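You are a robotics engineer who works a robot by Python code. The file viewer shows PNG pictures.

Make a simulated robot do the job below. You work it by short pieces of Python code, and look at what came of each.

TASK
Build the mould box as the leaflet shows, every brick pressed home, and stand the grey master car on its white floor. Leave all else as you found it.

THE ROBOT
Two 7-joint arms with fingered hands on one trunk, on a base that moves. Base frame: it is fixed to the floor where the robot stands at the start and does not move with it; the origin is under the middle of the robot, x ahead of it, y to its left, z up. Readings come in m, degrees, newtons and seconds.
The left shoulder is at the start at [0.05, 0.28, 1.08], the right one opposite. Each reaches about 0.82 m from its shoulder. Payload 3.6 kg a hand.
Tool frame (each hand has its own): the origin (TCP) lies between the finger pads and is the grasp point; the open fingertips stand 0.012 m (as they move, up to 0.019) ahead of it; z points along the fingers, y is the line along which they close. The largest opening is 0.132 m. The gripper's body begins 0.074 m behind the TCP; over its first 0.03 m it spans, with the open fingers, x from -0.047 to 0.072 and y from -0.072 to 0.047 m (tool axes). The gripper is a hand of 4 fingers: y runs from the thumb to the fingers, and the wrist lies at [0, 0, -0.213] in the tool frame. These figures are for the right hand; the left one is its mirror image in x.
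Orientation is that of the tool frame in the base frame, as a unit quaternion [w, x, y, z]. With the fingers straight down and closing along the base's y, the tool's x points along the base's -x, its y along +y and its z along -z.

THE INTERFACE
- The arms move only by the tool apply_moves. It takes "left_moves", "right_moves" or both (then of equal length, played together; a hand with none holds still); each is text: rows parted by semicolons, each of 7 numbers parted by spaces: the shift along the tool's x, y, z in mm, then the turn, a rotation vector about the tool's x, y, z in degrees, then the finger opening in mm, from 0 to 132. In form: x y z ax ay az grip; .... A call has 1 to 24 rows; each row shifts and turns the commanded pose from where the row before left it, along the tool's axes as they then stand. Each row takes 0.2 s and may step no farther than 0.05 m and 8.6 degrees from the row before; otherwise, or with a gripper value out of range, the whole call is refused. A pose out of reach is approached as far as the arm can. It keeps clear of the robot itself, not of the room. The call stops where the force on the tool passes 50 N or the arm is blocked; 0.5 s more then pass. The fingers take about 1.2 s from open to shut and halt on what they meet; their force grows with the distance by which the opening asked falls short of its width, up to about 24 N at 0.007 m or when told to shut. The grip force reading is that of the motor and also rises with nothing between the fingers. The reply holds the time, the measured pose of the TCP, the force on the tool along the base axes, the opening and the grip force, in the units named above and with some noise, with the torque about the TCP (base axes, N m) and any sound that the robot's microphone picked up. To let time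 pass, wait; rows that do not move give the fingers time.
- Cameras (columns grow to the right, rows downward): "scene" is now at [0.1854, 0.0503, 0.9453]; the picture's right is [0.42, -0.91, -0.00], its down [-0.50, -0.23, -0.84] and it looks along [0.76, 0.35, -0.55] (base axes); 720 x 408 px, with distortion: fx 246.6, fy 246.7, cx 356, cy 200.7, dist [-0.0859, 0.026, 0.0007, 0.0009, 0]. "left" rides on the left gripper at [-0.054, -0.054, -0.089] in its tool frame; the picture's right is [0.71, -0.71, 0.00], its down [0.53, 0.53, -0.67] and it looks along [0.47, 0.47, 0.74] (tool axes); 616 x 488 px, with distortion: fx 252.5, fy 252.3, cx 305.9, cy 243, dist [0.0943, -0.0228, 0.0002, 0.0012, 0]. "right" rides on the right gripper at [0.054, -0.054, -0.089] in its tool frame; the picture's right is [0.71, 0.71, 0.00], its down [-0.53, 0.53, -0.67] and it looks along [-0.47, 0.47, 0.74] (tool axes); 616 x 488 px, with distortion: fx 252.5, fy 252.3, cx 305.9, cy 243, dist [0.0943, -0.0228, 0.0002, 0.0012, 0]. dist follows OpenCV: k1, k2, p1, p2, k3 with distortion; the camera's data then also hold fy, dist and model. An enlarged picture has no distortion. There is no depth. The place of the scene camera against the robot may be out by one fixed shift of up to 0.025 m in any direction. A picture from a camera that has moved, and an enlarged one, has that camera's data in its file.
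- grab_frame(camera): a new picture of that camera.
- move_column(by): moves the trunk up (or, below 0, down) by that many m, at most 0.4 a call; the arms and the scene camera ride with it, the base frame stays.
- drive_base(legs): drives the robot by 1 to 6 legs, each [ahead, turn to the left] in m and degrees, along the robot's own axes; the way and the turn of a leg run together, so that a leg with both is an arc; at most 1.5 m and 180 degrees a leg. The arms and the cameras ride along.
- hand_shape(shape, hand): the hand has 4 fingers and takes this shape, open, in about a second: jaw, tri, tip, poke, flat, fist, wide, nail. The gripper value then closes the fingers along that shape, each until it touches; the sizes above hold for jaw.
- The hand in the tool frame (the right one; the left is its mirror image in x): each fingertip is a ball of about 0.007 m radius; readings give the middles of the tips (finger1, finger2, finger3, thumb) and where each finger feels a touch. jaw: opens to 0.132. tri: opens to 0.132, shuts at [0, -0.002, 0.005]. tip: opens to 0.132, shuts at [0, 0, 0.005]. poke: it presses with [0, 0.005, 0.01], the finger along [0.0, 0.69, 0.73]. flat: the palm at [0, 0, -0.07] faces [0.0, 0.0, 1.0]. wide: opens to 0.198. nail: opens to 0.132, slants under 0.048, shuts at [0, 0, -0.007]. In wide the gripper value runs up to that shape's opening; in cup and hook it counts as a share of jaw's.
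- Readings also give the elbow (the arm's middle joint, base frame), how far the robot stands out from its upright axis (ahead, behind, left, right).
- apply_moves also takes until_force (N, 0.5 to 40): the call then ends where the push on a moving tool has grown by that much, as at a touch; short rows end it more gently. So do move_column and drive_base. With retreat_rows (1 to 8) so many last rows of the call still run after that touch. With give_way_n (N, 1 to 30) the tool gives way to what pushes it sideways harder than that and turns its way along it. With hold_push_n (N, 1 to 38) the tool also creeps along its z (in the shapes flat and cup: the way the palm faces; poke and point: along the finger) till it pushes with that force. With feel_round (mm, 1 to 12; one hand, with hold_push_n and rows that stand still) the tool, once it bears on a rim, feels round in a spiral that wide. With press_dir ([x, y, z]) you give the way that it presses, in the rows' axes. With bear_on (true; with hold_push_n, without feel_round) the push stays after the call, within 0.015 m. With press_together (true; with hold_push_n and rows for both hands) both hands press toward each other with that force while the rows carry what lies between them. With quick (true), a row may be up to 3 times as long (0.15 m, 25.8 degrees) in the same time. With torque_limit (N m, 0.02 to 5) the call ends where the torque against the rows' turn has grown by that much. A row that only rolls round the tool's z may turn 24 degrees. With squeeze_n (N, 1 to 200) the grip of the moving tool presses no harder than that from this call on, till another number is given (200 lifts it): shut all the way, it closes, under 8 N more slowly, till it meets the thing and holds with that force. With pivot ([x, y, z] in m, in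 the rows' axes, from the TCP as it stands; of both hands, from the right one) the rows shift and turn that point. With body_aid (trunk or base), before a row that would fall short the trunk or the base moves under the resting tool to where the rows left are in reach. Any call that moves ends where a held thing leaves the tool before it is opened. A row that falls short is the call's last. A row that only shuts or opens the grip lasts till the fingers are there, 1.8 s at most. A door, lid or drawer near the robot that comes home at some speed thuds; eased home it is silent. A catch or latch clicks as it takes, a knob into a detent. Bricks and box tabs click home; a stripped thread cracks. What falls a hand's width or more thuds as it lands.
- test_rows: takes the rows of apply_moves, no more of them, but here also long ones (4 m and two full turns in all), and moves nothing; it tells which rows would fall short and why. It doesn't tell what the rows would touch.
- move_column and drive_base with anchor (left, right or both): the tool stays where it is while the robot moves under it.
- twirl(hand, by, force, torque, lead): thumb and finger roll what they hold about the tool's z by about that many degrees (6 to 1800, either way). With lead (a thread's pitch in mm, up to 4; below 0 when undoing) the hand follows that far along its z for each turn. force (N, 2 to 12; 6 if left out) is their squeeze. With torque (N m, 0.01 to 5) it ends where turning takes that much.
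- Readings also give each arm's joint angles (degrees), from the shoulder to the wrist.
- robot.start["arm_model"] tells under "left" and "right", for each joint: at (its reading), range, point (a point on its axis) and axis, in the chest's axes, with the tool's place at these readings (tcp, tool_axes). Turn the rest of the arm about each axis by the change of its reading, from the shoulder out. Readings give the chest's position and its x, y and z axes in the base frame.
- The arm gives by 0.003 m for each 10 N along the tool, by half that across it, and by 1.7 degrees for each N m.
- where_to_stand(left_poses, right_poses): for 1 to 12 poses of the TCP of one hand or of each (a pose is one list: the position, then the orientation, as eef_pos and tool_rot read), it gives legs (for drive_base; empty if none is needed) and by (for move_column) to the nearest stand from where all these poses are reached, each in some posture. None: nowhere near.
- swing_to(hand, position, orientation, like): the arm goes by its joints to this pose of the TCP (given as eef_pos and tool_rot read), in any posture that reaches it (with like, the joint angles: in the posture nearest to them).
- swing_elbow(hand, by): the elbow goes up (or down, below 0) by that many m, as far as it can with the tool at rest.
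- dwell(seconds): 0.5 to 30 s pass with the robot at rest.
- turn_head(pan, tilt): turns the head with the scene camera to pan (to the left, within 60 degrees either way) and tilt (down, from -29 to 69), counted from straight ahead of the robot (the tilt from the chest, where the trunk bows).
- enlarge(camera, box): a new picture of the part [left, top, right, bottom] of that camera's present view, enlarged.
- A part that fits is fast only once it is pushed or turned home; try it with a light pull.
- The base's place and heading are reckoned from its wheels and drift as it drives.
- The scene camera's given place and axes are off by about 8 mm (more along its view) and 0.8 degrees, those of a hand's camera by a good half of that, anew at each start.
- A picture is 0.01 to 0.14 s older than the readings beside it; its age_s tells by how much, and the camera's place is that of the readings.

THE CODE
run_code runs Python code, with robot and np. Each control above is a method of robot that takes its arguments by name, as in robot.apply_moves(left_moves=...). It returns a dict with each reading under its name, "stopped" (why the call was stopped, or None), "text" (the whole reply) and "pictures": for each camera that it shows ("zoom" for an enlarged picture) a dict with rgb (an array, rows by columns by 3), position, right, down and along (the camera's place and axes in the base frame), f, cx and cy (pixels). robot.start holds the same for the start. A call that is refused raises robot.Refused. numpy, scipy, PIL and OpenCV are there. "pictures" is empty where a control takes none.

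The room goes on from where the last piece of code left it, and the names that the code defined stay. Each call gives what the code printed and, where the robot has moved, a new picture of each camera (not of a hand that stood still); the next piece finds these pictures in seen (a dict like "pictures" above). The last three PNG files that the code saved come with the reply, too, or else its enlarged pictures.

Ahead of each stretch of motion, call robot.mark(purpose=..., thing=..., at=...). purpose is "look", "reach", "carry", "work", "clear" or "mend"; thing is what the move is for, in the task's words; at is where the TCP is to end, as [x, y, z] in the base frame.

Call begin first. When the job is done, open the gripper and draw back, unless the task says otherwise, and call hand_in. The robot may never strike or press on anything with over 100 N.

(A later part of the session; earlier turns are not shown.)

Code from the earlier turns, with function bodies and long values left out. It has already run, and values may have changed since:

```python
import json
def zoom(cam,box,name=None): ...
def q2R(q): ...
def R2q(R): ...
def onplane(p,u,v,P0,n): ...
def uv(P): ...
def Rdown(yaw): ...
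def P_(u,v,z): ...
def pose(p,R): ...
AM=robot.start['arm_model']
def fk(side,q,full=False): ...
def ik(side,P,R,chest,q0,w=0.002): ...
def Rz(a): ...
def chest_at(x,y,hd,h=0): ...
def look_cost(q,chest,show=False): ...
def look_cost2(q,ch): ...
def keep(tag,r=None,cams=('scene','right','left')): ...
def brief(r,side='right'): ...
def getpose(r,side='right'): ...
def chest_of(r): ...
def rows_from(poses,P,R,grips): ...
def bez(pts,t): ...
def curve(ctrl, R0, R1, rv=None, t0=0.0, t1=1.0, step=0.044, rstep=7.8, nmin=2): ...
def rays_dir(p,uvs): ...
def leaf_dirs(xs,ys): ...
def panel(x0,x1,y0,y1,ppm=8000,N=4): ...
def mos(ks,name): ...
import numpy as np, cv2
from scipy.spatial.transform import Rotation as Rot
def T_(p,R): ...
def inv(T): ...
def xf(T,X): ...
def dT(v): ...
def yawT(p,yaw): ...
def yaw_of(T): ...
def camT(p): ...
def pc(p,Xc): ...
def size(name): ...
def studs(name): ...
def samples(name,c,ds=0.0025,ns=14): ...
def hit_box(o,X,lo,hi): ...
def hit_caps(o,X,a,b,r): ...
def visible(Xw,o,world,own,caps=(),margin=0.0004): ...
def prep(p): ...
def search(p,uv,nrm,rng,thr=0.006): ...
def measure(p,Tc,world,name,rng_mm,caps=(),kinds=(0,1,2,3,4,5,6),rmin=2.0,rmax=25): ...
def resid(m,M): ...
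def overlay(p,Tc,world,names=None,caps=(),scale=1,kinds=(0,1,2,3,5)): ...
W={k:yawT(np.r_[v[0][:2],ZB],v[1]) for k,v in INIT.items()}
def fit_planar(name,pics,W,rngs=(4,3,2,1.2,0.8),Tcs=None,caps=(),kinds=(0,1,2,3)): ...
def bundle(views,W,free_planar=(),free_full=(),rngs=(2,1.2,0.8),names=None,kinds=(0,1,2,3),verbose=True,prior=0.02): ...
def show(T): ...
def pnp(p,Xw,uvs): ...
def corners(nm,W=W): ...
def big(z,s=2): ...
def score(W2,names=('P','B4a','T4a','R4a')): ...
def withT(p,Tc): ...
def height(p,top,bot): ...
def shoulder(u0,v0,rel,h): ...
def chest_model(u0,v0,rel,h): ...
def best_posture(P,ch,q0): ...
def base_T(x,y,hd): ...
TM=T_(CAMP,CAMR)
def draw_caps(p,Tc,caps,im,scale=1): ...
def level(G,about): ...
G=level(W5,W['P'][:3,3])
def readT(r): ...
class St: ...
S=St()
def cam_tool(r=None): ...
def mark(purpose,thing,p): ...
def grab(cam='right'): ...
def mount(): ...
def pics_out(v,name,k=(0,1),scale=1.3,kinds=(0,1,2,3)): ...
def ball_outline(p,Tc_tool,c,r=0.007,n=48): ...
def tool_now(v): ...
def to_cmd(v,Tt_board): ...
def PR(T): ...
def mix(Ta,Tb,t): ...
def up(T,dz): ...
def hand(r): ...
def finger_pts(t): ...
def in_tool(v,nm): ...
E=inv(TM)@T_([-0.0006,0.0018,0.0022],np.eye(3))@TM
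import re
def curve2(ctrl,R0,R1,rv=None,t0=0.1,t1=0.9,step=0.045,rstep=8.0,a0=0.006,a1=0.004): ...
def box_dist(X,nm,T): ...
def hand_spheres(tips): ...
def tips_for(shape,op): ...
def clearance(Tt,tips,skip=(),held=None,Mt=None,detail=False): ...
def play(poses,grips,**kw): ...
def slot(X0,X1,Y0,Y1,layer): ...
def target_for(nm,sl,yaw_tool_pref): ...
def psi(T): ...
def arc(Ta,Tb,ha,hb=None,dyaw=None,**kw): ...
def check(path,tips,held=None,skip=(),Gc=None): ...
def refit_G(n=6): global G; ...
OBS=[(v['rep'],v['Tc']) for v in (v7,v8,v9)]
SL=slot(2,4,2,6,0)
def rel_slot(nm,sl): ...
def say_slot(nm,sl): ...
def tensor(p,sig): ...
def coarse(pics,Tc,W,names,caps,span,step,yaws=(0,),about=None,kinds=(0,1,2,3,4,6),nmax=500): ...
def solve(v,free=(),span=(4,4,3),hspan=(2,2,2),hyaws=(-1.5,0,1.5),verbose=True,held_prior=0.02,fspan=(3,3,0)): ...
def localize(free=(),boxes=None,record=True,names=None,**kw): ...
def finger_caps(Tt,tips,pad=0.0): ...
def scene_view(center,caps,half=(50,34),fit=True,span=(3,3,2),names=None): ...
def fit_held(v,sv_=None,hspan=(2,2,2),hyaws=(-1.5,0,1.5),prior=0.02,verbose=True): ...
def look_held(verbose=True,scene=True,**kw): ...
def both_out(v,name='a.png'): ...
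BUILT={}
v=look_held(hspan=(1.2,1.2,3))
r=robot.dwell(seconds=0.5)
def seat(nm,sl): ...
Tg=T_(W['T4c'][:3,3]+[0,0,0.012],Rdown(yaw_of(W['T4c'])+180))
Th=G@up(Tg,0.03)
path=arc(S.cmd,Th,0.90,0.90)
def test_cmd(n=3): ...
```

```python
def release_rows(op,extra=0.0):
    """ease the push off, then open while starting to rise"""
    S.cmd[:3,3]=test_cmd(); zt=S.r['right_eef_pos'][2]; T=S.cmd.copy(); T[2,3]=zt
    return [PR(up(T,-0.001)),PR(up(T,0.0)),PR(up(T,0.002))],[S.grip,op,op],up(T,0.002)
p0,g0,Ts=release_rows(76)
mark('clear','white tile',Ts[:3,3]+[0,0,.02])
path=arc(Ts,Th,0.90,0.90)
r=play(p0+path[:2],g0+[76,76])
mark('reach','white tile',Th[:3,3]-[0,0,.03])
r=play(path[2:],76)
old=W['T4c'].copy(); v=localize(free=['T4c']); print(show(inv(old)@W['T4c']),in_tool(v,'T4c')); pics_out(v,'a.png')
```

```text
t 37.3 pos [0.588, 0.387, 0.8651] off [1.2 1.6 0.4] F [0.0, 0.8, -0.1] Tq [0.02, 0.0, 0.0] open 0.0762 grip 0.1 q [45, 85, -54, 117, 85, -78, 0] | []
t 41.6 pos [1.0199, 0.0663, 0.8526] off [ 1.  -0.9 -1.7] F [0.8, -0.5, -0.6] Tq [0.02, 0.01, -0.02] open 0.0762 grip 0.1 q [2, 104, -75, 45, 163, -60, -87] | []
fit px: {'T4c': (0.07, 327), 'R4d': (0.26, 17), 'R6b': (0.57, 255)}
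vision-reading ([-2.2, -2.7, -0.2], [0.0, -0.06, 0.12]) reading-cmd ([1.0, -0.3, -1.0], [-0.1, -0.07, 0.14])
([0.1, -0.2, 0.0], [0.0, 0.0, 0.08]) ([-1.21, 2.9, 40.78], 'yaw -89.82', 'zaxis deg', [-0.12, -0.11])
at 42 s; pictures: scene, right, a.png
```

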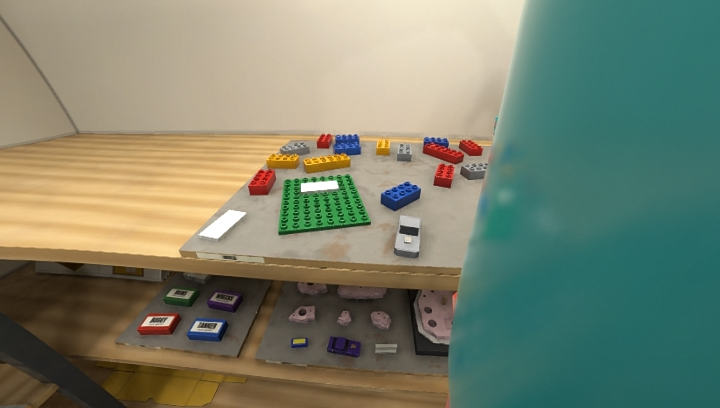

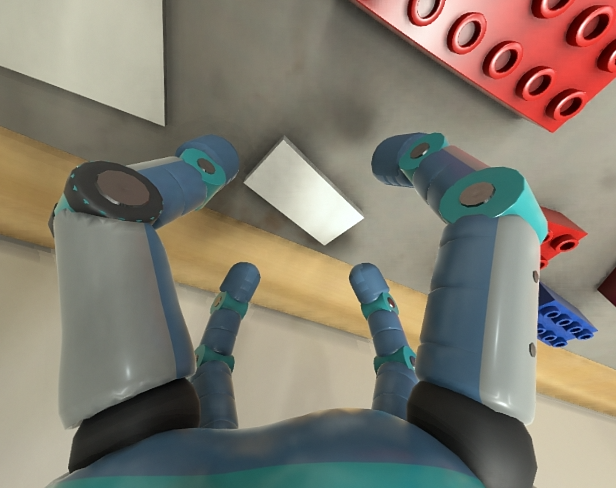

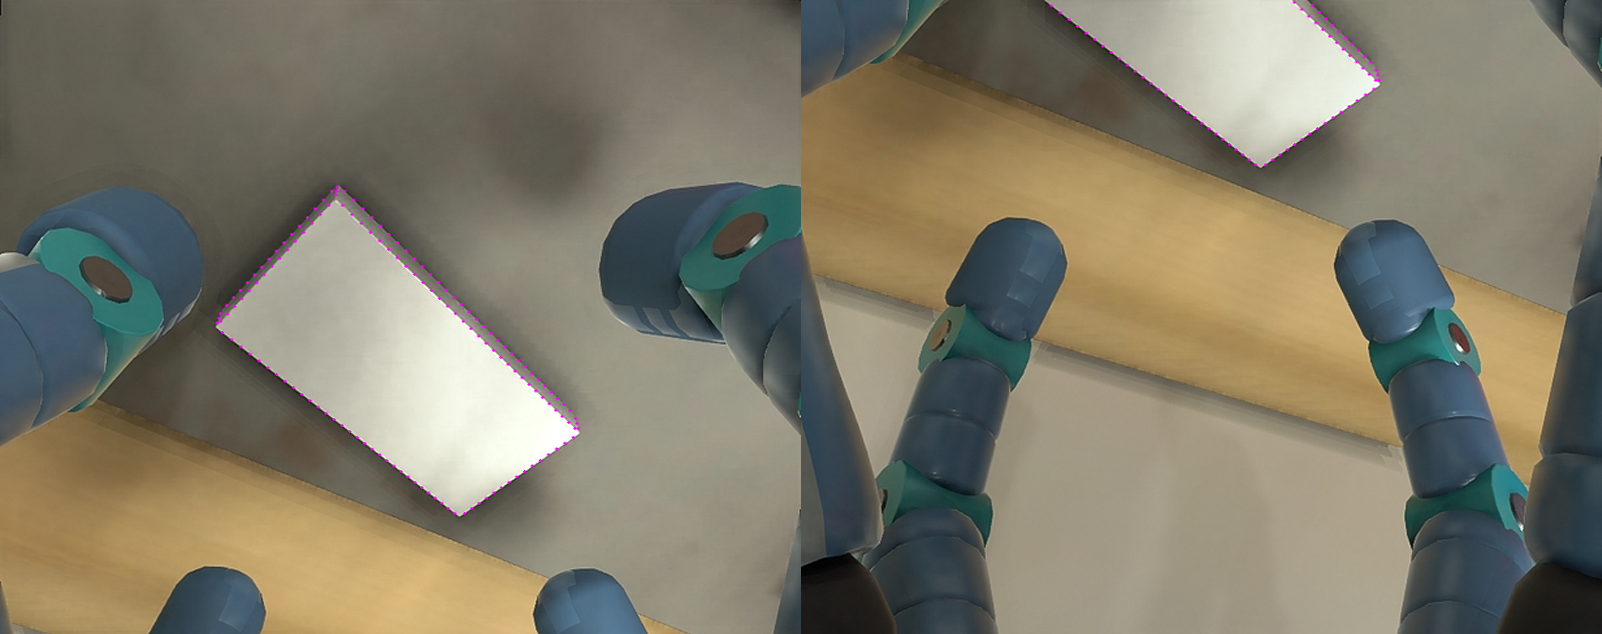

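```python
Tt=T_(W['T4c'][:3,3]+[0,0,0.0122],Rdown(yaw_of(W['T4c'])+180)); Tc_=to_cmd(v,Tt)
r=play([PR(up(Tc_,dz)) for dz in (0.016,0.006,0.002,0.0)],76,until_force=3)
v=localize(free=['T4c'],span=(3,3,2)); print(in_tool(v,'T4c'))
```

```text
t 43.4 pos [1.0194, 0.0691, 0.8263] off [-0.5 -1.   0.6] F [-0.5, -0.9, 0.5] Tq [0.03, -0.01, 0.03] open 0.0762 grip 0.1 q [-3, 99, -66, 42, 158, -60, -85] | []
fit px: {'T4c': (0.11, 321), 'R4d': (0.58, 8), 'R6b': (0.75, 138)}
vision-reading ([-2.6, -3.4, 0.2], [0.11, -0.0, 0.2]) reading-cmd ([-0.6, 1.4, -1.0], [0.07, -0.01, -0.15])
([-1.41, 0.5, 12.63], 'yaw -90.28', 'zaxis deg', [0.1, 0.29])
at 43 s; pictures: scene, right, 216_zoom.png, 217_zoom.png, 218_zoom.png
```

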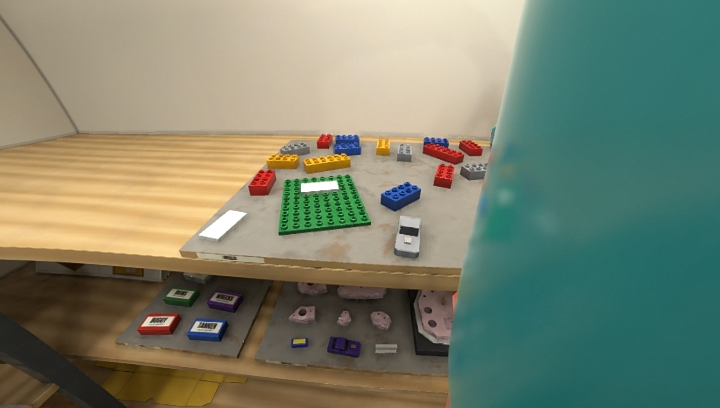

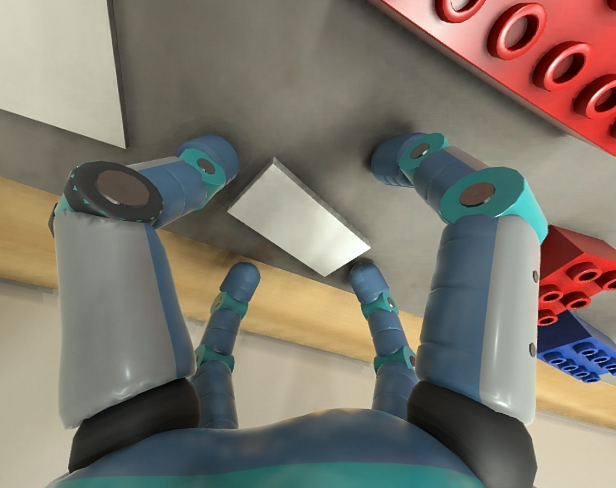

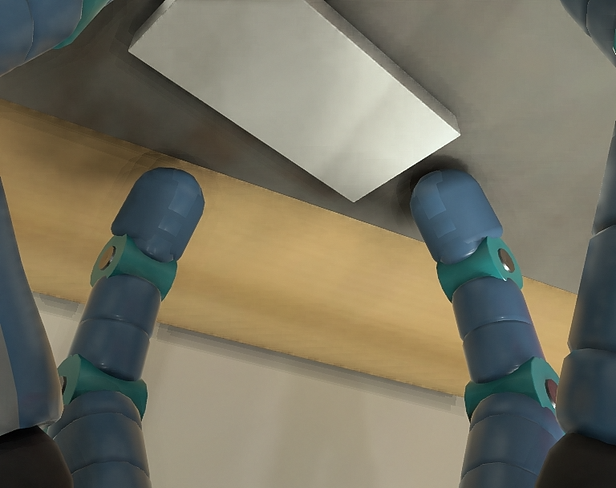

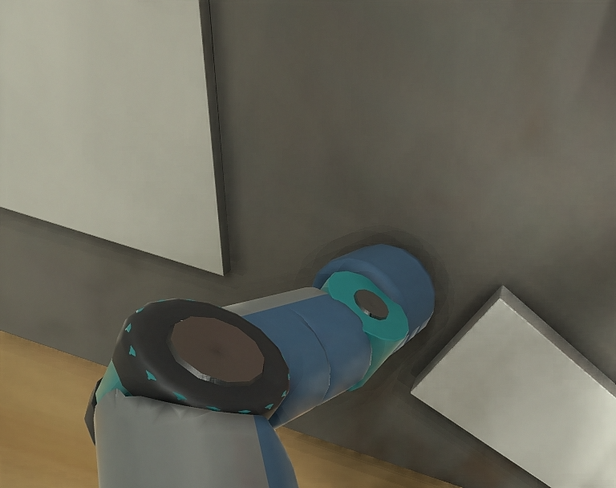

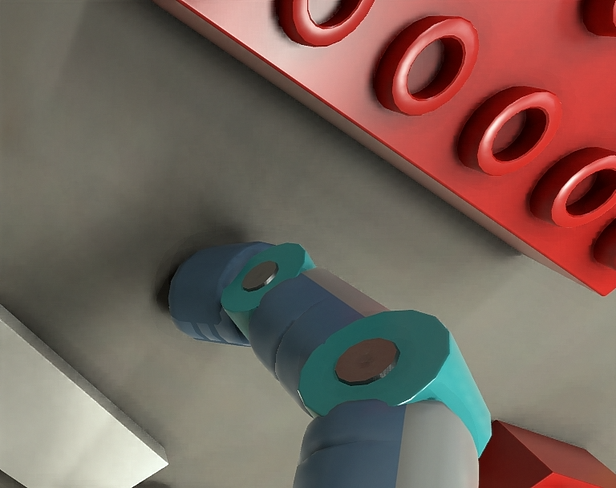

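```python
Tt=T_(W['T4c'][:3,3]+[0,0,0.0120],Rdown(yaw_of(W['T4c'])+180)); Tc_=to_cmd(v,Tt)
r=play([PR(Tc_)]*10,0,squeeze_n=12); hand(r)
```

```text
t 45.9 pos [1.0209, 0.0715, 0.8278] off [-0.3  0.7  2.8] F [0.1, 0.9, 6.9] Tq [0.09, 0.11, -0.01] open 0.0435 grip 11.0 q [-2, 99, -66, 41, 157, -60, -85] | ['right_mean force: [-0.11, 0.16, 2.71]', 'right_touch: [[0.017, 0.0035, 0.0109], [-0.0002, 0.0318, 0.011], [-0.0147, -0.0024, 0.0105], [-0.0001, -0.0312, 0.0116]]']
t 45.9 open 0.0435 grip 11.0 tips [[18.0, -1.0, 3.8], [0.1, 33.2, 4.7], [-15.5, -0.4, 4.1], [-0.1, -29.7, 4.4]] touch [[0.017, 0.0035, 0.0109], [-0.0002, 0.0318, 0.011], [-0.0147, -0.0024, 0.0105], [-0.0001, -0.0312, 0.0116]]
at 46 s; pictures: scene, right
```

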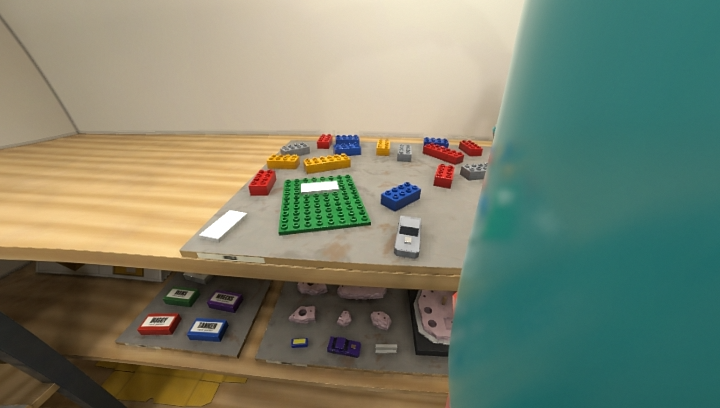

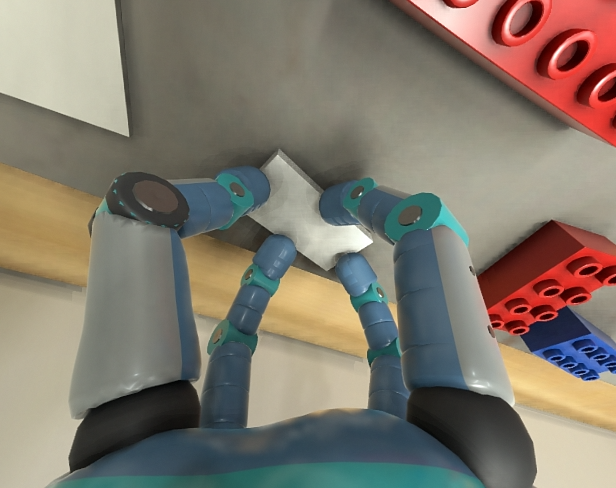

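```python
S.held='T4c'; S.Mh=inv(mount())@T_([0.0008,0.0002,0.0157],Rz(-90)@np.diag([1.,-1,-1]))
SL=slot(6,8,2,6,0); Tt=target_for('T4c',SL,128); Th=G@up(Tt,0.009)
mark('carry','white tile',Th[:3,3]-[0,0,.009])
r=play([PR(up(S.cmd,dz)) for dz in (0.004,0.009,0.015)],0); hand(r)
```

```text
t 47.0 pos [1.0197, 0.0708, 0.839] off [-1.5 -0.  -1. ] F [0.4, -0.2, -0.4] Tq [0.02, 0.01, 0.0] open 0.0433 grip 12.3 q [-8, 100, -59, 43, 155, -61, -84] | ['right_touch: [[0.0176, 0.0026, 0.0111], [0.0002, 0.0314, 0.0109], [-0.0145, -0.0022, 0.0112], [-0.0006, -0.0315, 0.0106]]']
t 47.0 open 0.0433 grip 12.3 tips [[18.0, -1.0, 3.8], [0.1, 33.2, 4.7], [-15.5, -0.4, 4.1], [-0.1, -29.7, 4.4]] touch [[0.0176, 0.0026, 0.0111], [0.0002, 0.0314, 0.0109], [-0.0145, -0.0022, 0.0112], [-0.0006, -0.0315, 0.0106]]
at 47 s; pictures: scene, right
```

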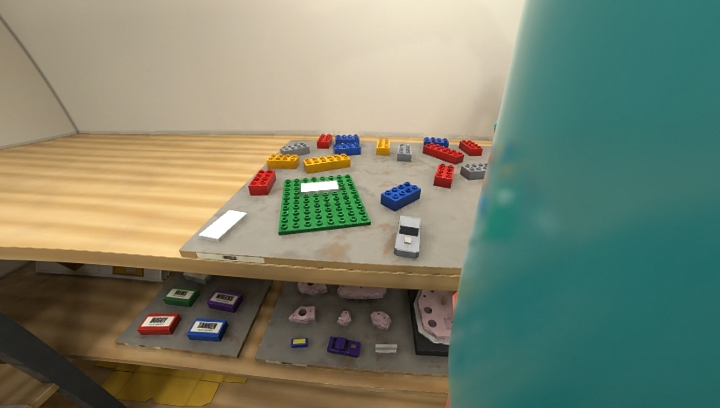

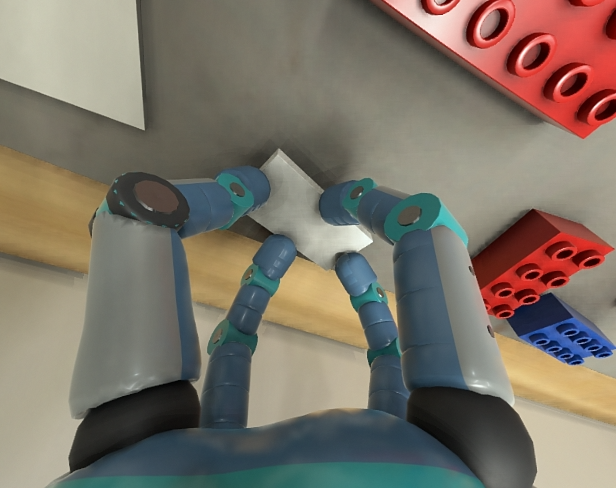

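```python
refit_G(5)
G=G.copy(); OBSP=[o for o in OBS[3:6]]
def refit_G(obs):
    global G
    yaw=np.mean([yaw_of(rep@E@inv(Tc)) for rep,Tc in obs]); Rg=Rz(yaw)
    G=T_(np.mean([(rep@inv(TM))[:3,3]-Rg@(Tc@inv(mount()))[:3,3] for rep,Tc in obs],0),Rg)
refit_G(OBSP); print(show(G))
Tt=target_for('T4c',SL,128); Th=G@up(Tt,0.009)
path=arc(S.cmd,Th,0.882,0.88,a0=0.012)+[PR(Th)]
print(len(path),check(path,S.r['right_fingertips'],'T4c'))
r=play(path,0); hand(r)
v=look_held(); say_slot('T4c',SL); both_out(v)
```

```text
([-9.1, -18.6, -3.7], [0.0, 0.0, 1.03])
17 [(46.9, 'R6b'), (39.1, 'R6b'), (23.5, 'R4d'), (25.5, 'R4d'), (26.4, 'R6a'), (27.1, 'R6a'), (27.4, 'G6'), (27.3, 'R4c'), (26.8, 'R4c'), (30.0, 'B4a'), (24.5, 'B4a'), (22.2, 'B4a'), (30.2, 'P'), (21.9, 'P'), (11.1, 'P'), (5.0, 'P'), (5.0, 'P')]
t 50.4 pos [0.5336, 0.3514, 0.8426] off [ 0.8  1.4 -0.8] F [0.8, -0.7, 0.2] Tq [0.01, 0.01, -0.01] open 0.0432 grip 11.7 q [-63, 147, 35, 121, 98, -37, 14] | ['right_touch: [[0.0155, 0.0031, 0.011], [-0.0005, 0.0321, 0.0114], [-0.0152, -0.0024, 0.0105], [0.0005, -0.0308, 0.011]]']
t 50.4 open 0.0432 grip 11.7 tips [[18.0, -1.0, 3.8], [0.1, 33.2, 4.7], [-14.9, -0.5, 4.0], [-0.1, -29.7, 4.4]] touch [[0.0155, 0.0031, 0.011], [-0.0005, 0.0321, 0.0114], [-0.0152, -0.0024, 0.0105], [0.0005, -0.0308, 0.011]]
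fit px: {'P': (0.45, 1473), 'T4b': (0.11, 91)}
fit px: {'T4c': (0.12, 150)}
held moved by ([0.1, 0.1, 0.3], [0.47, -0.12, -0.35])
vision-cmd ([-1.1, 1.4, -1.1], [0.22, -0.21, -0.16]) in tool ([0.72, 0.14, 15.38], 'yaw -89.65', 'zaxis deg', [0.47, 0.13])
T4c vs slot: mm [ 1.77 -0.14  8.26] yaw -0.51 tilt [0.09 0.77]
at 50 s; pictures: scene, right, a.png
```

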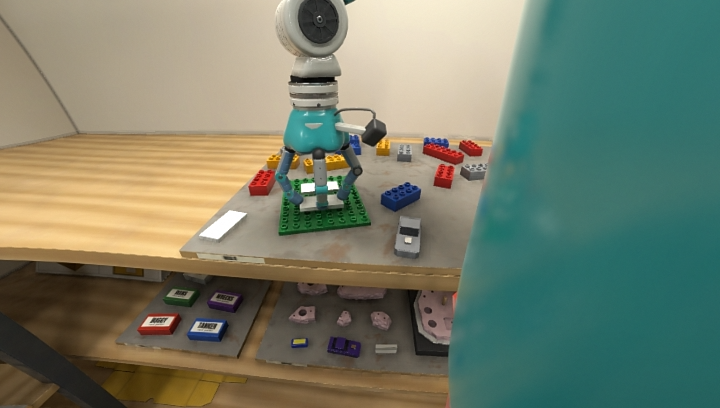

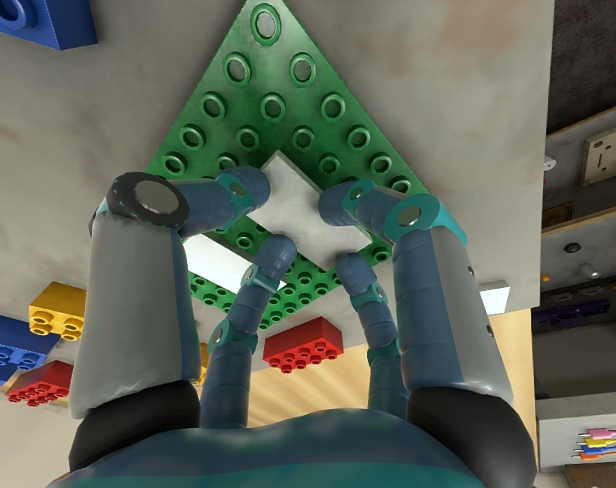

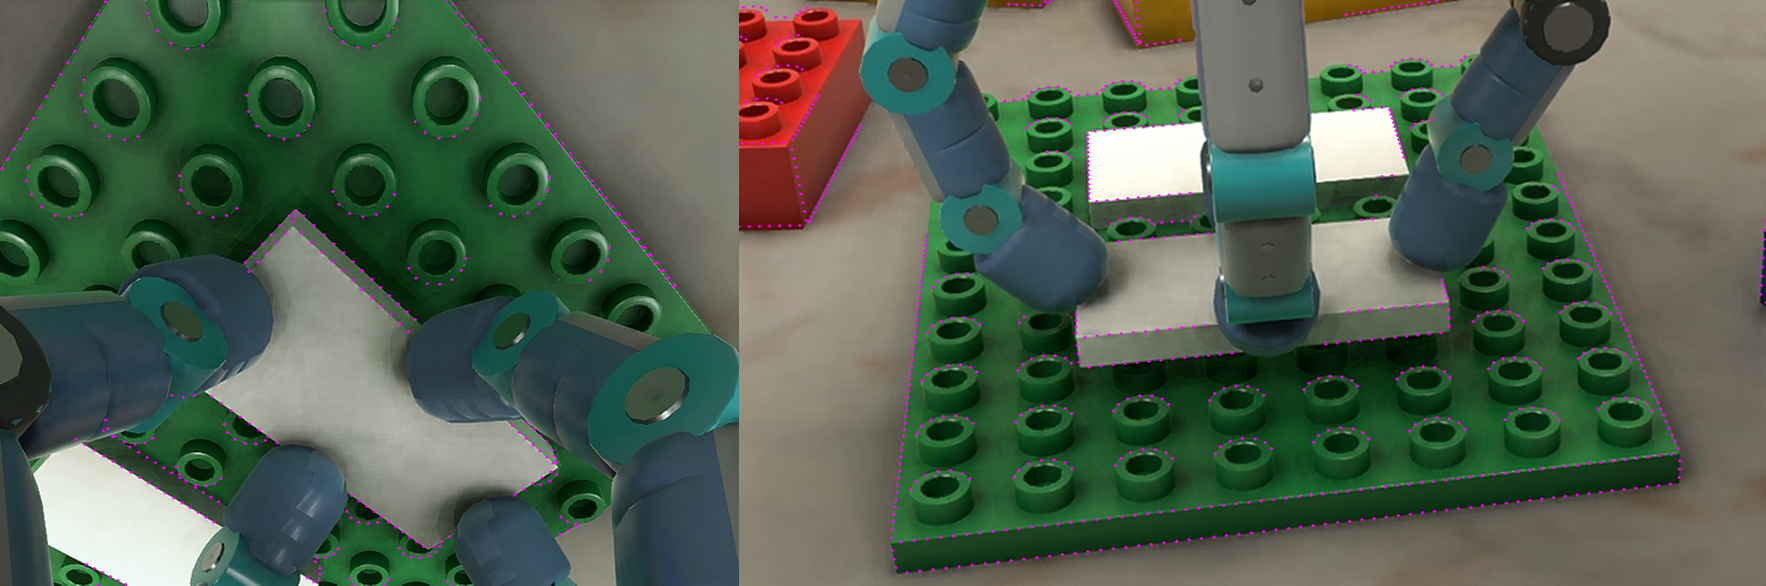

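```python
def test(path,g=None):
    t=robot.test_rows(right_moves=rows_from(path,*PR(S.cmd),[S.grip if g is None else g]*len(path)))['text']; return t.split('\nright fingertips')[0]
Tt=target_for('T4c',SL,128); Tc_=to_cmd(v,Tt)
path=[PR(up(Tc_,dz)) for dz in (0.0065,0.0048,0.0033,0.0018,0.0003,-0.0012)]
t=test(path+[PR(up(Tc_,-.012))]); print(t,S.r['right_elbow'])
if t.startswith('every'):
    mark('work','white tile',Tc_[:3,3])
    r=play(path,0,until_force=4)
    v=look_held(); say_slot('T4c',SL); both_out(v)
```

```text
right hand would fall short: row 7 (row 7: joint 1, 2 at its end (1 is at the shoulder); short by 0.008 m and 0.0 degrees; another posture of the arm reaches the last pose; with body_aid the robot looks for a place from which the rows are in reach) [0.6512, 0.2179, 1.2833]
at 50 s; pictures: scene
```

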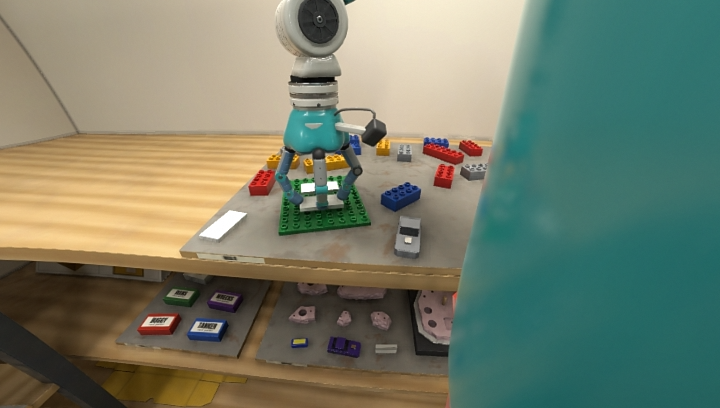

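```python
def sim_ik(q,poses,chest,wts=np.ones(7),pull=0.0,qh=None):
    cp,cR=chest; rg=np.array(AM['right']['range'],float); q=np.array(q,float); out=[]
    p0,r0=fk('right',q); Ta=T_(cp+cR@p0,cR@r0)
    for P,R in poses:
        Tb=T_(P,R)
        for s in (0.25,0.5,0.75,1.0):
            Tm=mix(Ta,Tb,s)
            for it in range(3):
                p,r,pts,axs=fk('right',q,True); e=np.r_[cR.T@(Tm[:3,3]-cp)-p,Rot.from_matrix(cR.T@Tm[:3,:3]@r.T).as_rotvec()]
                J=np.vstack([np.cross(axs,p-pts).T,axs.T]); w=wts.astype(float).copy()
                for k in range(3):
                    Jw=J*w; Ji=(w[:,None]*Jw.T)@np.linalg.inv(Jw@Jw.T+1e-5*np.eye(6)); dq=Ji@e
                    if pull and it==0: dq=dq+(np.eye(7)-Ji@J)@(pull*np.radians(qh-q)*(w>0))
                    qn=q+np.degrees(dq); bad=((qn<rg[:,0])|(qn>rg[:,1]))&(w>0)
                    if not bad.any(): break
                    w[bad]=0
                q=np.clip(qn,rg[:,0],rg[:,1])
        out.append(q.copy()); Ta=Tb
    return np.array(out)
ch=chest_of(S.r)
Ta=T_(np.array([1.0212,0.0708,0.840]),Rdown(96)); pth=arc(Ta,Th,0.882,0.88,a0=0.012)
print(sim_ik([-8,100,-59,43,155,-61,-84],pth,ch)[::3].round())
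Ta=T_(np.array([.588,.387,.865]),Rdown(128.5)); pth=arc(Ta,T_(np.array([1.019,0.067,0.854]),Rdown(96)),0.9,0.9)
print(sim_ik([45,85,-54,117,85,-78,0],pth,ch)[-1].round(),'real 2 104 -75 45 163 -60 -87')
mark('carry','white tile',S.cmd[:3,3])
r=robot.swing_elbow(hand='right',by=-0.14); S.r=r; brief(r); print(r['right_elbow']); hand(r); print(test_cmd(),S.cmd[:3,3])
```

```text
[[-10. 104. -59.  47. 158. -60. -84.]
 [-14. 126. -58.  88. 162. -39. -80.]
 [-22. 138. -42. 112. 155. -26. -65.]
 [-31. 146. -18. 124. 134. -21. -31.]
 [-49. 146.  20. 125. 106. -33.   7.]
 [-63. 147.  35. 121.  98. -37.  14.]]
[  5. 104. -79.  46. 164. -60. -88.] real 2 104 -75 45 163 -60 -87
t 51.0 stopped None pos [0.5338, 0.3514, 0.8423] rot [0.001, -0.326, 0.945, 0.001] F [-0.9, -0.1, 0.2] open 0.0432 grip 12.4 q [-64.7, 145.3, 37.3, 121.1, 96.7, -38.9, 14.3]
[0.6627, 0.2128, 1.2795]
t 51.0 open 0.0432 grip 12.4 tips [[18.0, -1.0, 3.8], [0.1, 33.2, 4.7], [-14.9, -0.5, 4.0], [-0.1, -29.7, 4.4]] touch [[0.0166, 0.0029, 0.0111], [-0.0004, 0.0313, 0.0115], [-0.0148, -0.0022, 0.0105], [-0.0005, -0.0311, 0.0105]]
[0.533  0.3505 0.8432] [0.5328 0.35   0.8434]
at 51 s; pictures: scene
```

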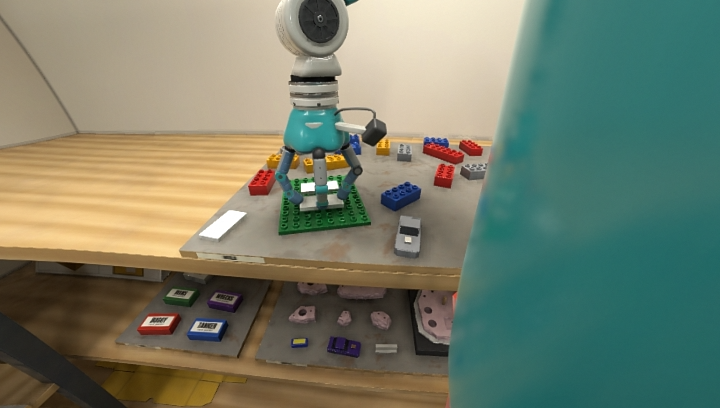

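```python
def selfmotion(q,dirn,n=60,ds=4):
    q=np.array(q,float); P0,R0=fk('right',q); out=[q.copy()]; prev=None
    for i in range(n):
        p,r,pts,axs=fk('right',q,True); J=np.vstack([np.cross(axs,p-pts).T,axs.T]); nv=np.linalg.svd(J)[2][-1]
        if prev is None: nv=nv*np.sign(nv[1])*dirn
        elif nv@prev<0: nv=-nv
        prev=nv; q=q+nv*ds
        for it in range(2):
            p,r,pts,axs=fk('right',q,True); J=np.vstack([np.cross(axs,p-pts).T,axs.T]); q=q+np.degrees(np.linalg.pinv(J)@np.r_[P0-p,Rot.from_matrix(R0@r.T).as_rotvec()])
        out.append(q.copy())
    return np.array(out)
def elbow(q,ch): return ch[0]+ch[1]@fk('right',q,True)[2][3]
q=np.array(S.r['right_joint angles']); ch=chest_of(S.r)
sm=selfmotion(q,-1,50); 
for x in sm[::5]: print(x.round(),uv(elbow(x,ch)).round(3))
print('model FK',ch[0]+ch[1]@fk('right',q)[0])
for dz in (0.02,0.04,0.06,0.1):
    q2=sim_ik(q,[PR(up(S.cmd,dz*k/3)) for k in (1,2,3)],ch)[-1]; sm=selfmotion(q2,-1,30); print(dz,q2.round(),'j1 min',sm[:,0].min().round())
Tg=G@T_(W['T4a'][:3,3]+[0,0,0.04],Rdown(yaw_of(W['T4a'])+180))
pth=arc(S.cmd,Tg,0.885,0.885); qs=sim_ik(q,pth,ch); print(qs[::2].round(),qs[-1].round())
```

```text
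[-65. 145.  37. 121.  97. -39.  14.] [0.04  0.693 1.278]
[-75. 140.  50. 121.  92. -47.  15.] [0.062 0.71  1.252]
[-87. 136.  64. 120.  88. -54.  15.] [0.08  0.721 1.227]
[-99. 135.  78. 120.  84. -60.  14.] [0.094 0.727 1.204]
[-111.  134.   92.  120.   81.  -65.   14.] [0.105 0.73  1.182]
[-124.  135.  107.  120.   78.  -70.   13.] [0.116 0.731 1.158]
[-136.  137.  121.  120.   75.  -76.   11.] [0.126 0.729 1.131]
[-148.  141.  134.  121.   71.  -83.    9.] [0.136 0.723 1.099]
[-157.  148.  147.  121.   66.  -92.    6.] [0.143 0.71  1.06 ]
[-164.  157.  158.  122.   60. -101.    1.] [0.146 0.687 1.015]
[-168.  167.  168.  122.   53. -111.   -5.] [0.142 0.655 0.97 ]
model FK [0.5327 0.3506 0.8435]
0.02 [-61. 143.  38. 122.  99. -42.  12.] j1 min -134.0
0.04 [-58. 140.  38. 123. 102. -46.  10.] j1 min -132.0
0.06 [-55. 138.  39. 124. 104. -49.   8.] j1 min -129.0
0.1 [-49. 134.  41. 125. 109. -57.   6.] j1 min -125.0
[[-63. 144.  38. 122.  98. -40.  13.]
 [-61. 144.  41. 121. 103. -45.   0.]
 [-65. 147.  49. 117. 105. -49. -14.]
 [-65. 147.  53. 115. 107. -52. -29.]
 [-65. 147.  55. 114. 108. -54. -44.]
 [-65. 147.  54. 115. 107. -53. -53.]] [-65. 147.  53. 115. 107. -52. -53.]
at 51 s; pictures: none, as the robot has not moved
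```

```python
sm=selfmotion(q,+1,60)
for x in sm[::6]: print(x.round(),uv(elbow(x,ch)).round(3))
def chest_h(dh):
    cp,cR=ch; return (cp+np.array([0,0,dh])+cR[:,0]*(-dh*0.075),cR@Rot.from_euler('y',-dh*20,degrees=True).as_matrix())
RG=np.array(AM['right']['range'],float)
def margin(q): return np.minimum(q-RG[:,0],RG[:,1]-q)
def postures(T,chs,q0=np.array([45,80,-55,100,85,-75,0.])):
    qq,e,er=ik('right',T[:3,3],T[:3,:3],chs,q0)
    if e>0.002: return None,e
    a=selfmotion(qq,1,110);b=selfmotion(qq,-1,110); al=np.vstack([b[::-1],a]); al=(al+180)%360-180
    return al[(np.array([margin(x).min() for x in al])>2)],e
ch2=chest_h(-0.03)
for nm in ('B6a','B6b','G6','R4c','B4a'):
    T=G@T_(W[nm][:3,3]+[0,0,.02],Rdown(yaw_of(W[nm])+90+(180 if (yaw_of(W[nm])+90)%360>200 or yaw_of(W[nm])+90<20 else 0)))
    for q0 in ([45,80,-55,100,85,-75,0.],[-20,100,-60,120,100,-30,0]):
        al,e=postures(T,ch2,np.array(q0))
        if al is None: print(nm,'no',e); continue
        print(nm,round(psi(T)),len(al))
        for x in al[::max(1,len(al)//5)]: print('    ',x.round(),uv(elbow(x,ch2)).round(2))
        break
```

```text
[-65. 145.  37. 121.  97. -39.  14.] [0.04  0.693 1.278]
[-56. 155.  24. 122. 106. -28.  10.] [0.006 0.662 1.308]
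[-52. 163.  15. 122. 120. -18.   0.] [-0.025  0.629  1.325]
[-50. 169.  11. 122. 137. -13. -14.] [-0.044  0.607  1.331]
[-49. 173.   8. 122. 154. -11. -30.] [-0.056  0.592  1.334]
[-49. 176.   6. 122. 172. -10. -46.] [-0.065  0.581  1.335]
[-48. 178.   4. 122. 189. -10. -62.] [-0.073  0.57   1.335]
[-48. 181.   2. 122. 206. -11. -78.] [-0.082  0.558  1.334]
[-48. 185.  -0. 122. 224. -13. -94.] [-0.093  0.542  1.331]
[ -48.  191.   -4.  122.  241.  -19. -109.] [-0.11   0.516  1.324]
[ -50.  201.  -10.  122.  255.  -29. -119.] [-0.135  0.475  1.305]
B6a 137 51
     [-62. 134. -69. 130.  90.  46. -55.] [0.14 0.71 1.24]
     [-32. 132. -91. 131.  82.  34. -54.] [0.18 0.69 1.28]
     [  -3.  134. -112.  130.   70.   22.  -48.] [0.22 0.65 1.31]
     [  16.  139. -125.  130.   50.   14.  -32.] [0.25 0.62 1.32]
     [  25.  142. -130.  129.   22.   10.   -6.] [0.27 0.6  1.32]
     [  31.  145. -132.  129.   -6.    9.   21.] [0.28 0.58 1.32]
B6b 154 41
     [ -63.  141.  -54.  104. -116.  -43.  158.] [0.1  0.71 1.25]
     [ -43.  136.  -63.  105. -133.  -33.  168.] [0.14 0.7  1.27]
     [  33.  133. -109.  105.  146.  -29. -131.] [0.27 0.64 1.28]
     [  53.  136. -119.  105.  128.  -35. -118.] [0.3  0.62 1.27]
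     [  71.  142. -126.  104.  113.  -45. -110.] [0.34 0.6  1.24]
     [ -52.  138.  -58.  105. -125.  -37.  163.] [0.12 0.7  1.26]
G6 39 52
     [ -40.  144.  -49.  114. -144.  -23.  -55.] [0.1  0.68 1.3 ]
     [ -6. 134. -65. 115. 152. -22.  -2.] [0.19 0.67 1.3 ]
     [ 16. 131. -79. 115. 130. -28.  16.] [0.23 0.66 1.29]
     [ 41. 131. -97. 115. 115. -35.  25.] [0.27 0.65 1.27]
     [  71.  134. -116.  115.  102.  -47.   31.] [0.31 0.63 1.24]
     [ 100.  143. -130.  114.   89.  -64.   33.] [0.35 0.61 1.17]
R4c 94 65
     [ 128.  145. -144.  122.   77.  -80.   -3.] [0.33 0.64 1.1 ]
     [  91.  129. -124.  124.   88.  -57.    1.] [0.3  0.66 1.2 ]
     [ 53. 125. -93. 125.  96. -45.   0.] [0.27 0.67 1.25]
     [ 17. 127. -64. 124. 106. -35.  -3.] [0.23 0.67 1.28]
     [-16. 136. -42. 123. 128. -21. -18.] [0.16 0.67 1.31]
B4a 68 60
     [ 114.  113. -144.  137.   77.  -59.   60.] [0.23 0.71 1.2 ]
     [  81.  112. -110.  139.   79.  -57.   61.] [0.22 0.71 1.21]
     [ 47. 112. -75. 139.  82. -55.  61.] [0.22 0.71 1.21]
     [ 17. 113. -44. 138.  85. -54.  61.] [0.22 0.71 1.22]
     [-17. 119. -13. 136.  88. -47.  61.] [0.2  0.7  1.24]
at 51 s; pictures: none, as the robot has not moved
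```

```python
v=look_held(hspan=(.6,.6,.6),hyaws=(0,)); say_slot('T4c',SL)
Tt=target_for('T4c',SL,128); Tc_=to_cmd(v,Tt)
path=[PR(up(Tc_,dz)) for dz in (0.0065,0.0048,0.0033,0.0018,0.0003,-0.0012)]
t=test(path); print(t, sim_ik(S.r['right_joint angles'],path,ch)[-1].round(1))
if t.startswith('every'):
    mark('work','white tile',Tc_[:3,3])
    r=play(path,0,until_force=4)
    v=look_held(); say_slot('T4c',SL); both_out(v)
```

```text
fit px: {'P': (0.46, 1488), 'T4b': (0.11, 89)}
fit px: {'T4c': (0.11, 150)}
held moved by ([-0.0, 0.0, -0.0], [0.04, -0.01, 0.01])
vision-cmd ([-0.8, 1.5, -1.3], [0.32, -0.14, -0.14]) in tool ([0.7, 0.16, 15.42], 'yaw -89.66', 'zaxis deg', [0.51, 0.14])
T4c vs slot: mm [ 1.69 -0.45  7.93] yaw -0.48 tilt [-0.03  0.82]
every row is in reach [-66.  146.2  36.5 120.1  97.6 -37.1  12.4]
t 52.4 pos [0.5337, 0.3493, 0.8384] off [0.  0.8 4.2] F [-0.6, 0.6, 1.5] Tq [0.06, 0.02, 0.03] open 0.0432 grip 12.8 q [-66, 145, 38, 120, 98, -38, 12] | ['right_touch: [[0.0159, 0.0034, 0.0115], [-0.0008, 0.033, 0.0108], [-0.0149, -0.002, 0.0111], [0.0004, -0.031, 0.0113]]', "stopped in row 5 (right hand): the force on the tool changed by as much as was asked; the commanded pose now lies on the row's line, as far along as the tool got"]
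fit px: {'P': (0.48, 1545), 'T4b': (0.1, 86)}
fit px: {'T4c': (0.12, 149)}
held moved by ([0.0, -0.0, 0.0], [0.1, 0.12, 0.02])
vision-cmd ([-1.6, 1.2, -0.1], [0.21, -0.21, 0.19]) in tool ([0.71, 0.16, 15.38], 'yaw -89.68', 'zaxis deg', [0.6, 0.02])
T4c vs slot: mm [0.15 0.84 4.24] yaw 0.34 tilt [0.01 0.08]
at 52 s; pictures: scene, right, a.png
```

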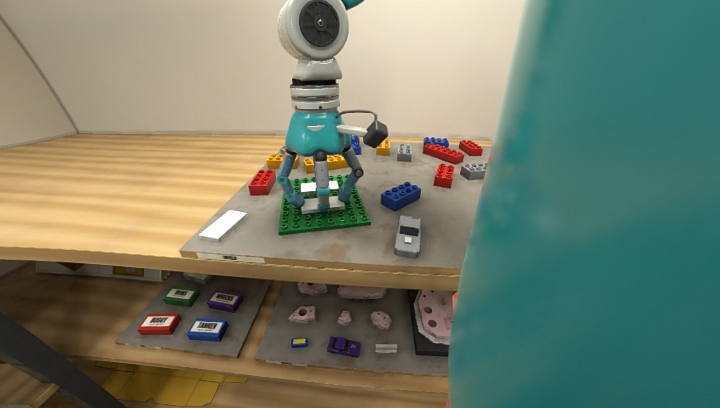

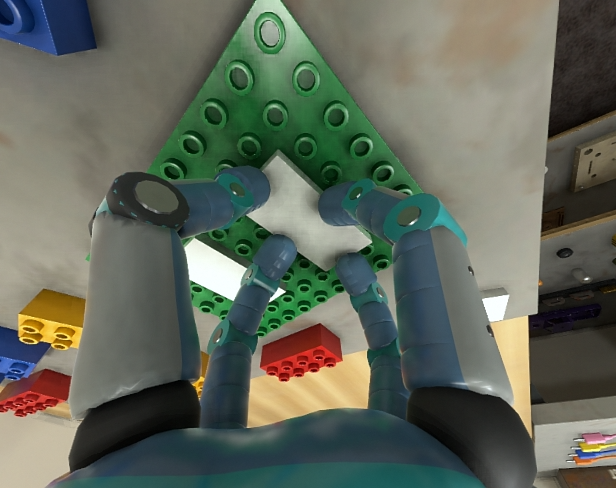

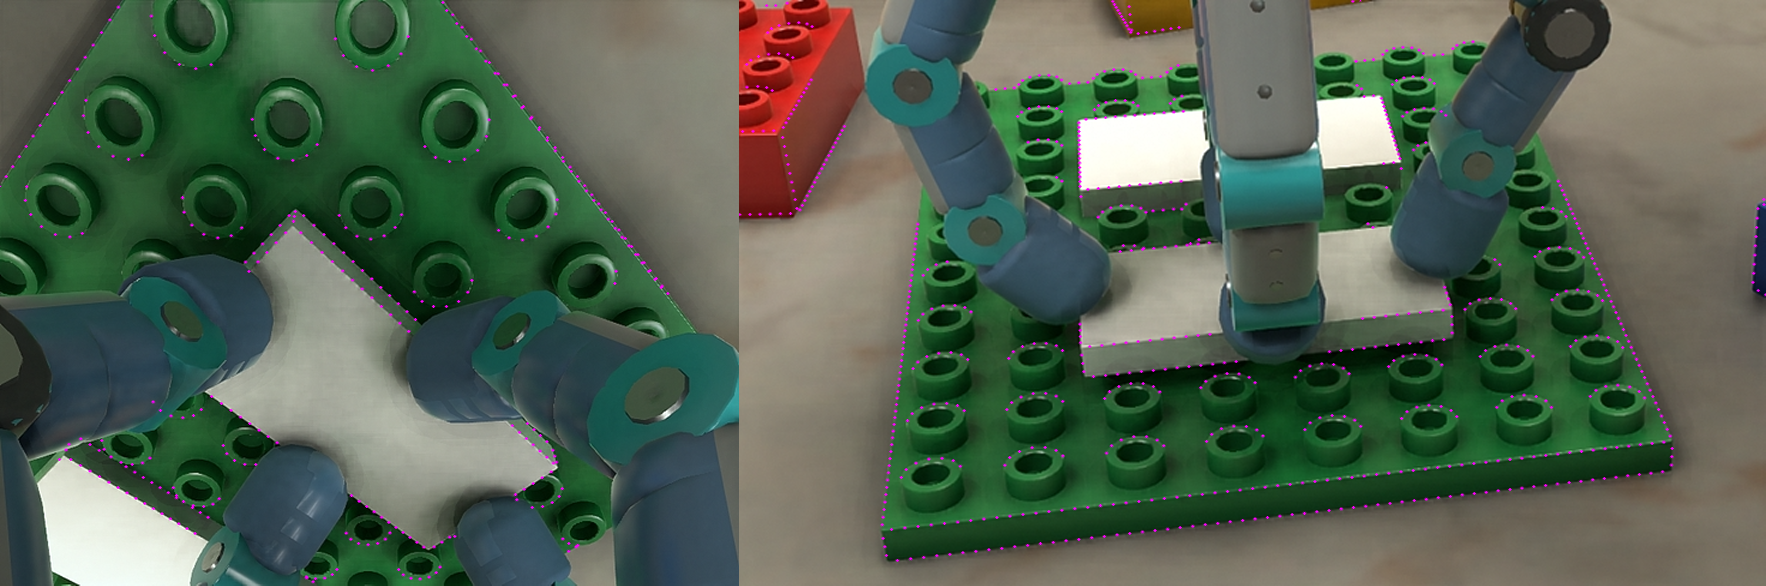

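```python
S.cmd[:3,3]=test_cmd(4)
D=rel_slot('T4c',SL); d=-(G@W['P']@SL)[:3,:3]@np.r_[D[:2,3],0]; print(d)
T1_=S.cmd.copy(); T1_[:3,3]+=d; T1_[:3,:3]=Rz(-yaw_of(D))@T1_[:3,:3]
path=[PR(up(T1_,dz)) for dz in (0.0003,-0.0005,-0.0015,-0.0025)]
print(test(path))
r=play(path,0,until_force=4)
v=look_held(hspan=(.6,.6,.6),hyaws=(0,)); say_slot('T4c',SL)
```

```text
[0.0007 0.0004 0.    ]
every row is in reach
t 53.8 pos [0.5354, 0.3493, 0.8379] off [ 1.1 -0.2  2. ] F [0.8, -1.0, 2.6] Tq [-0.01, 0.04, 0.01] open 0.0432 grip 11.7 q [-66, 145, 38, 120, 98, -38, 12] | ['right_touch: [[0.0154, 0.0027, 0.01], [0.0, 0.0315, 0.0104], [-0.0152, -0.0021, 0.0114], [-0.0005, -0.0311, 0.0108]]', "stopped in row 4 (right hand): the force on the tool changed by as much as was asked; the commanded pose now lies on the row's line, as far along as the tool got"]
fit px: {'P': (0.48, 1540), 'T4b': (0.11, 105)}
fit px: {'T4c': (0.11, 149)}
held moved by ([0.0, -0.0, 0.0], [-0.09, -0.04, -0.01])
vision-cmd ([-0.3, 1.0, 0.3], [0.2, -0.13, 0.03]) in tool ([0.72, 0.12, 15.36], 'yaw -89.67', 'zaxis deg', [0.52, 0.06])
T4c vs slot: mm [-0.43 -1.12  4.13] yaw -0.17 tilt [ 0.01 -0.08]
at 54 s; pictures: scene, 266_zoom.png, 267_zoom.png, 269_zoom.png
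```

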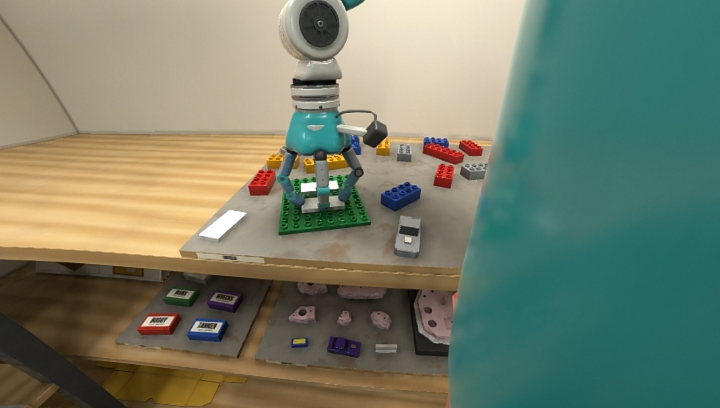

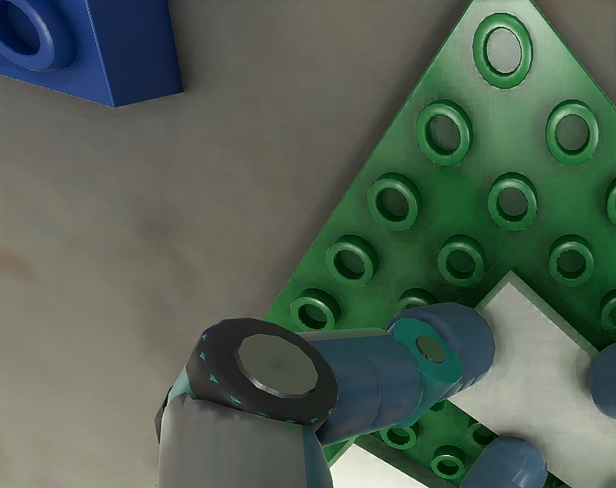

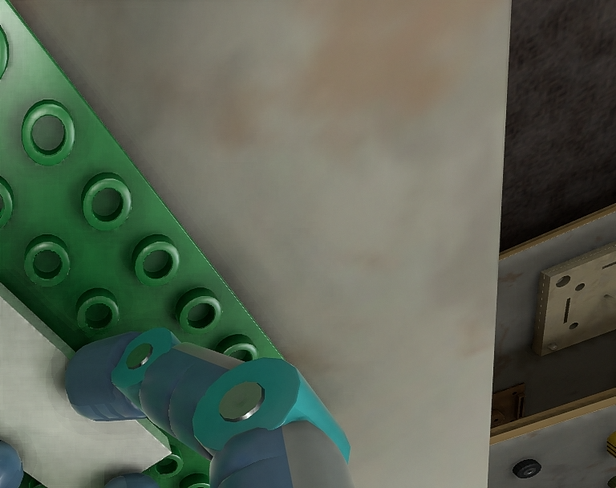

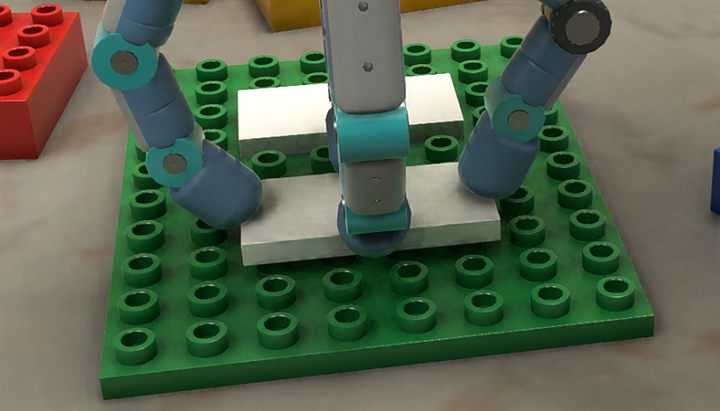

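```python
S.cmd[:3,3]=test_cmd(4)
D=rel_slot('T4c',SL); d=-(G@W['P']@SL)[:3,:3]@np.r_[D[:2,3],0]; print(d)
path=[]
for k,dz in ((0.35,-0.0003),(0.65,-0.0006),(0.85,-0.0009),(0.85,-0.0012)):
    T1_=S.cmd.copy(); T1_[:3,3]+=d*k; path.append(PR(up(T1_,dz)))
r=play(path,0)
v=look_held(hspan=(.6,.6,.6),hyaws=(0,)); say_slot('T4c',SL); both_out(v)
```

```text
[-0.0011 -0.0004  0.    ]
t 54.6 pos [0.5342, 0.35, 0.8374] off [0.8 0.7 0.7] F [0.6, 1.0, 3.5] Tq [0.01, -0.04, 0.03] open 0.0432 grip 11.9 q [-66, 146, 37, 120, 98, -38, 12] | ['right_touch: [[0.0158, 0.0032, 0.0106], [0.0, 0.0322, 0.0111], [-0.0152, -0.0017, 0.0114], [-0.0007, -0.0316, 0.0112]]']
fit px: {'P': (0.46, 1551), 'T4b': (0.1, 86)}
fit px: {'T4c': (0.11, 151)}
held moved by ([-0.0, 0.0, 0.0], [-0.09, -0.01, -0.01])
vision-cmd ([-0.7, 0.8, 0.6], [0.25, -0.22, 0.14]) in tool ([0.7, 0.12, 15.34], 'yaw -89.66', 'zaxis deg', [0.43, 0.08])
T4c vs slot: mm [0.09 0.05 3.39] yaw -0.06 tilt [ 0.04 -0.07]
at 55 s; pictures: scene, a.png
```

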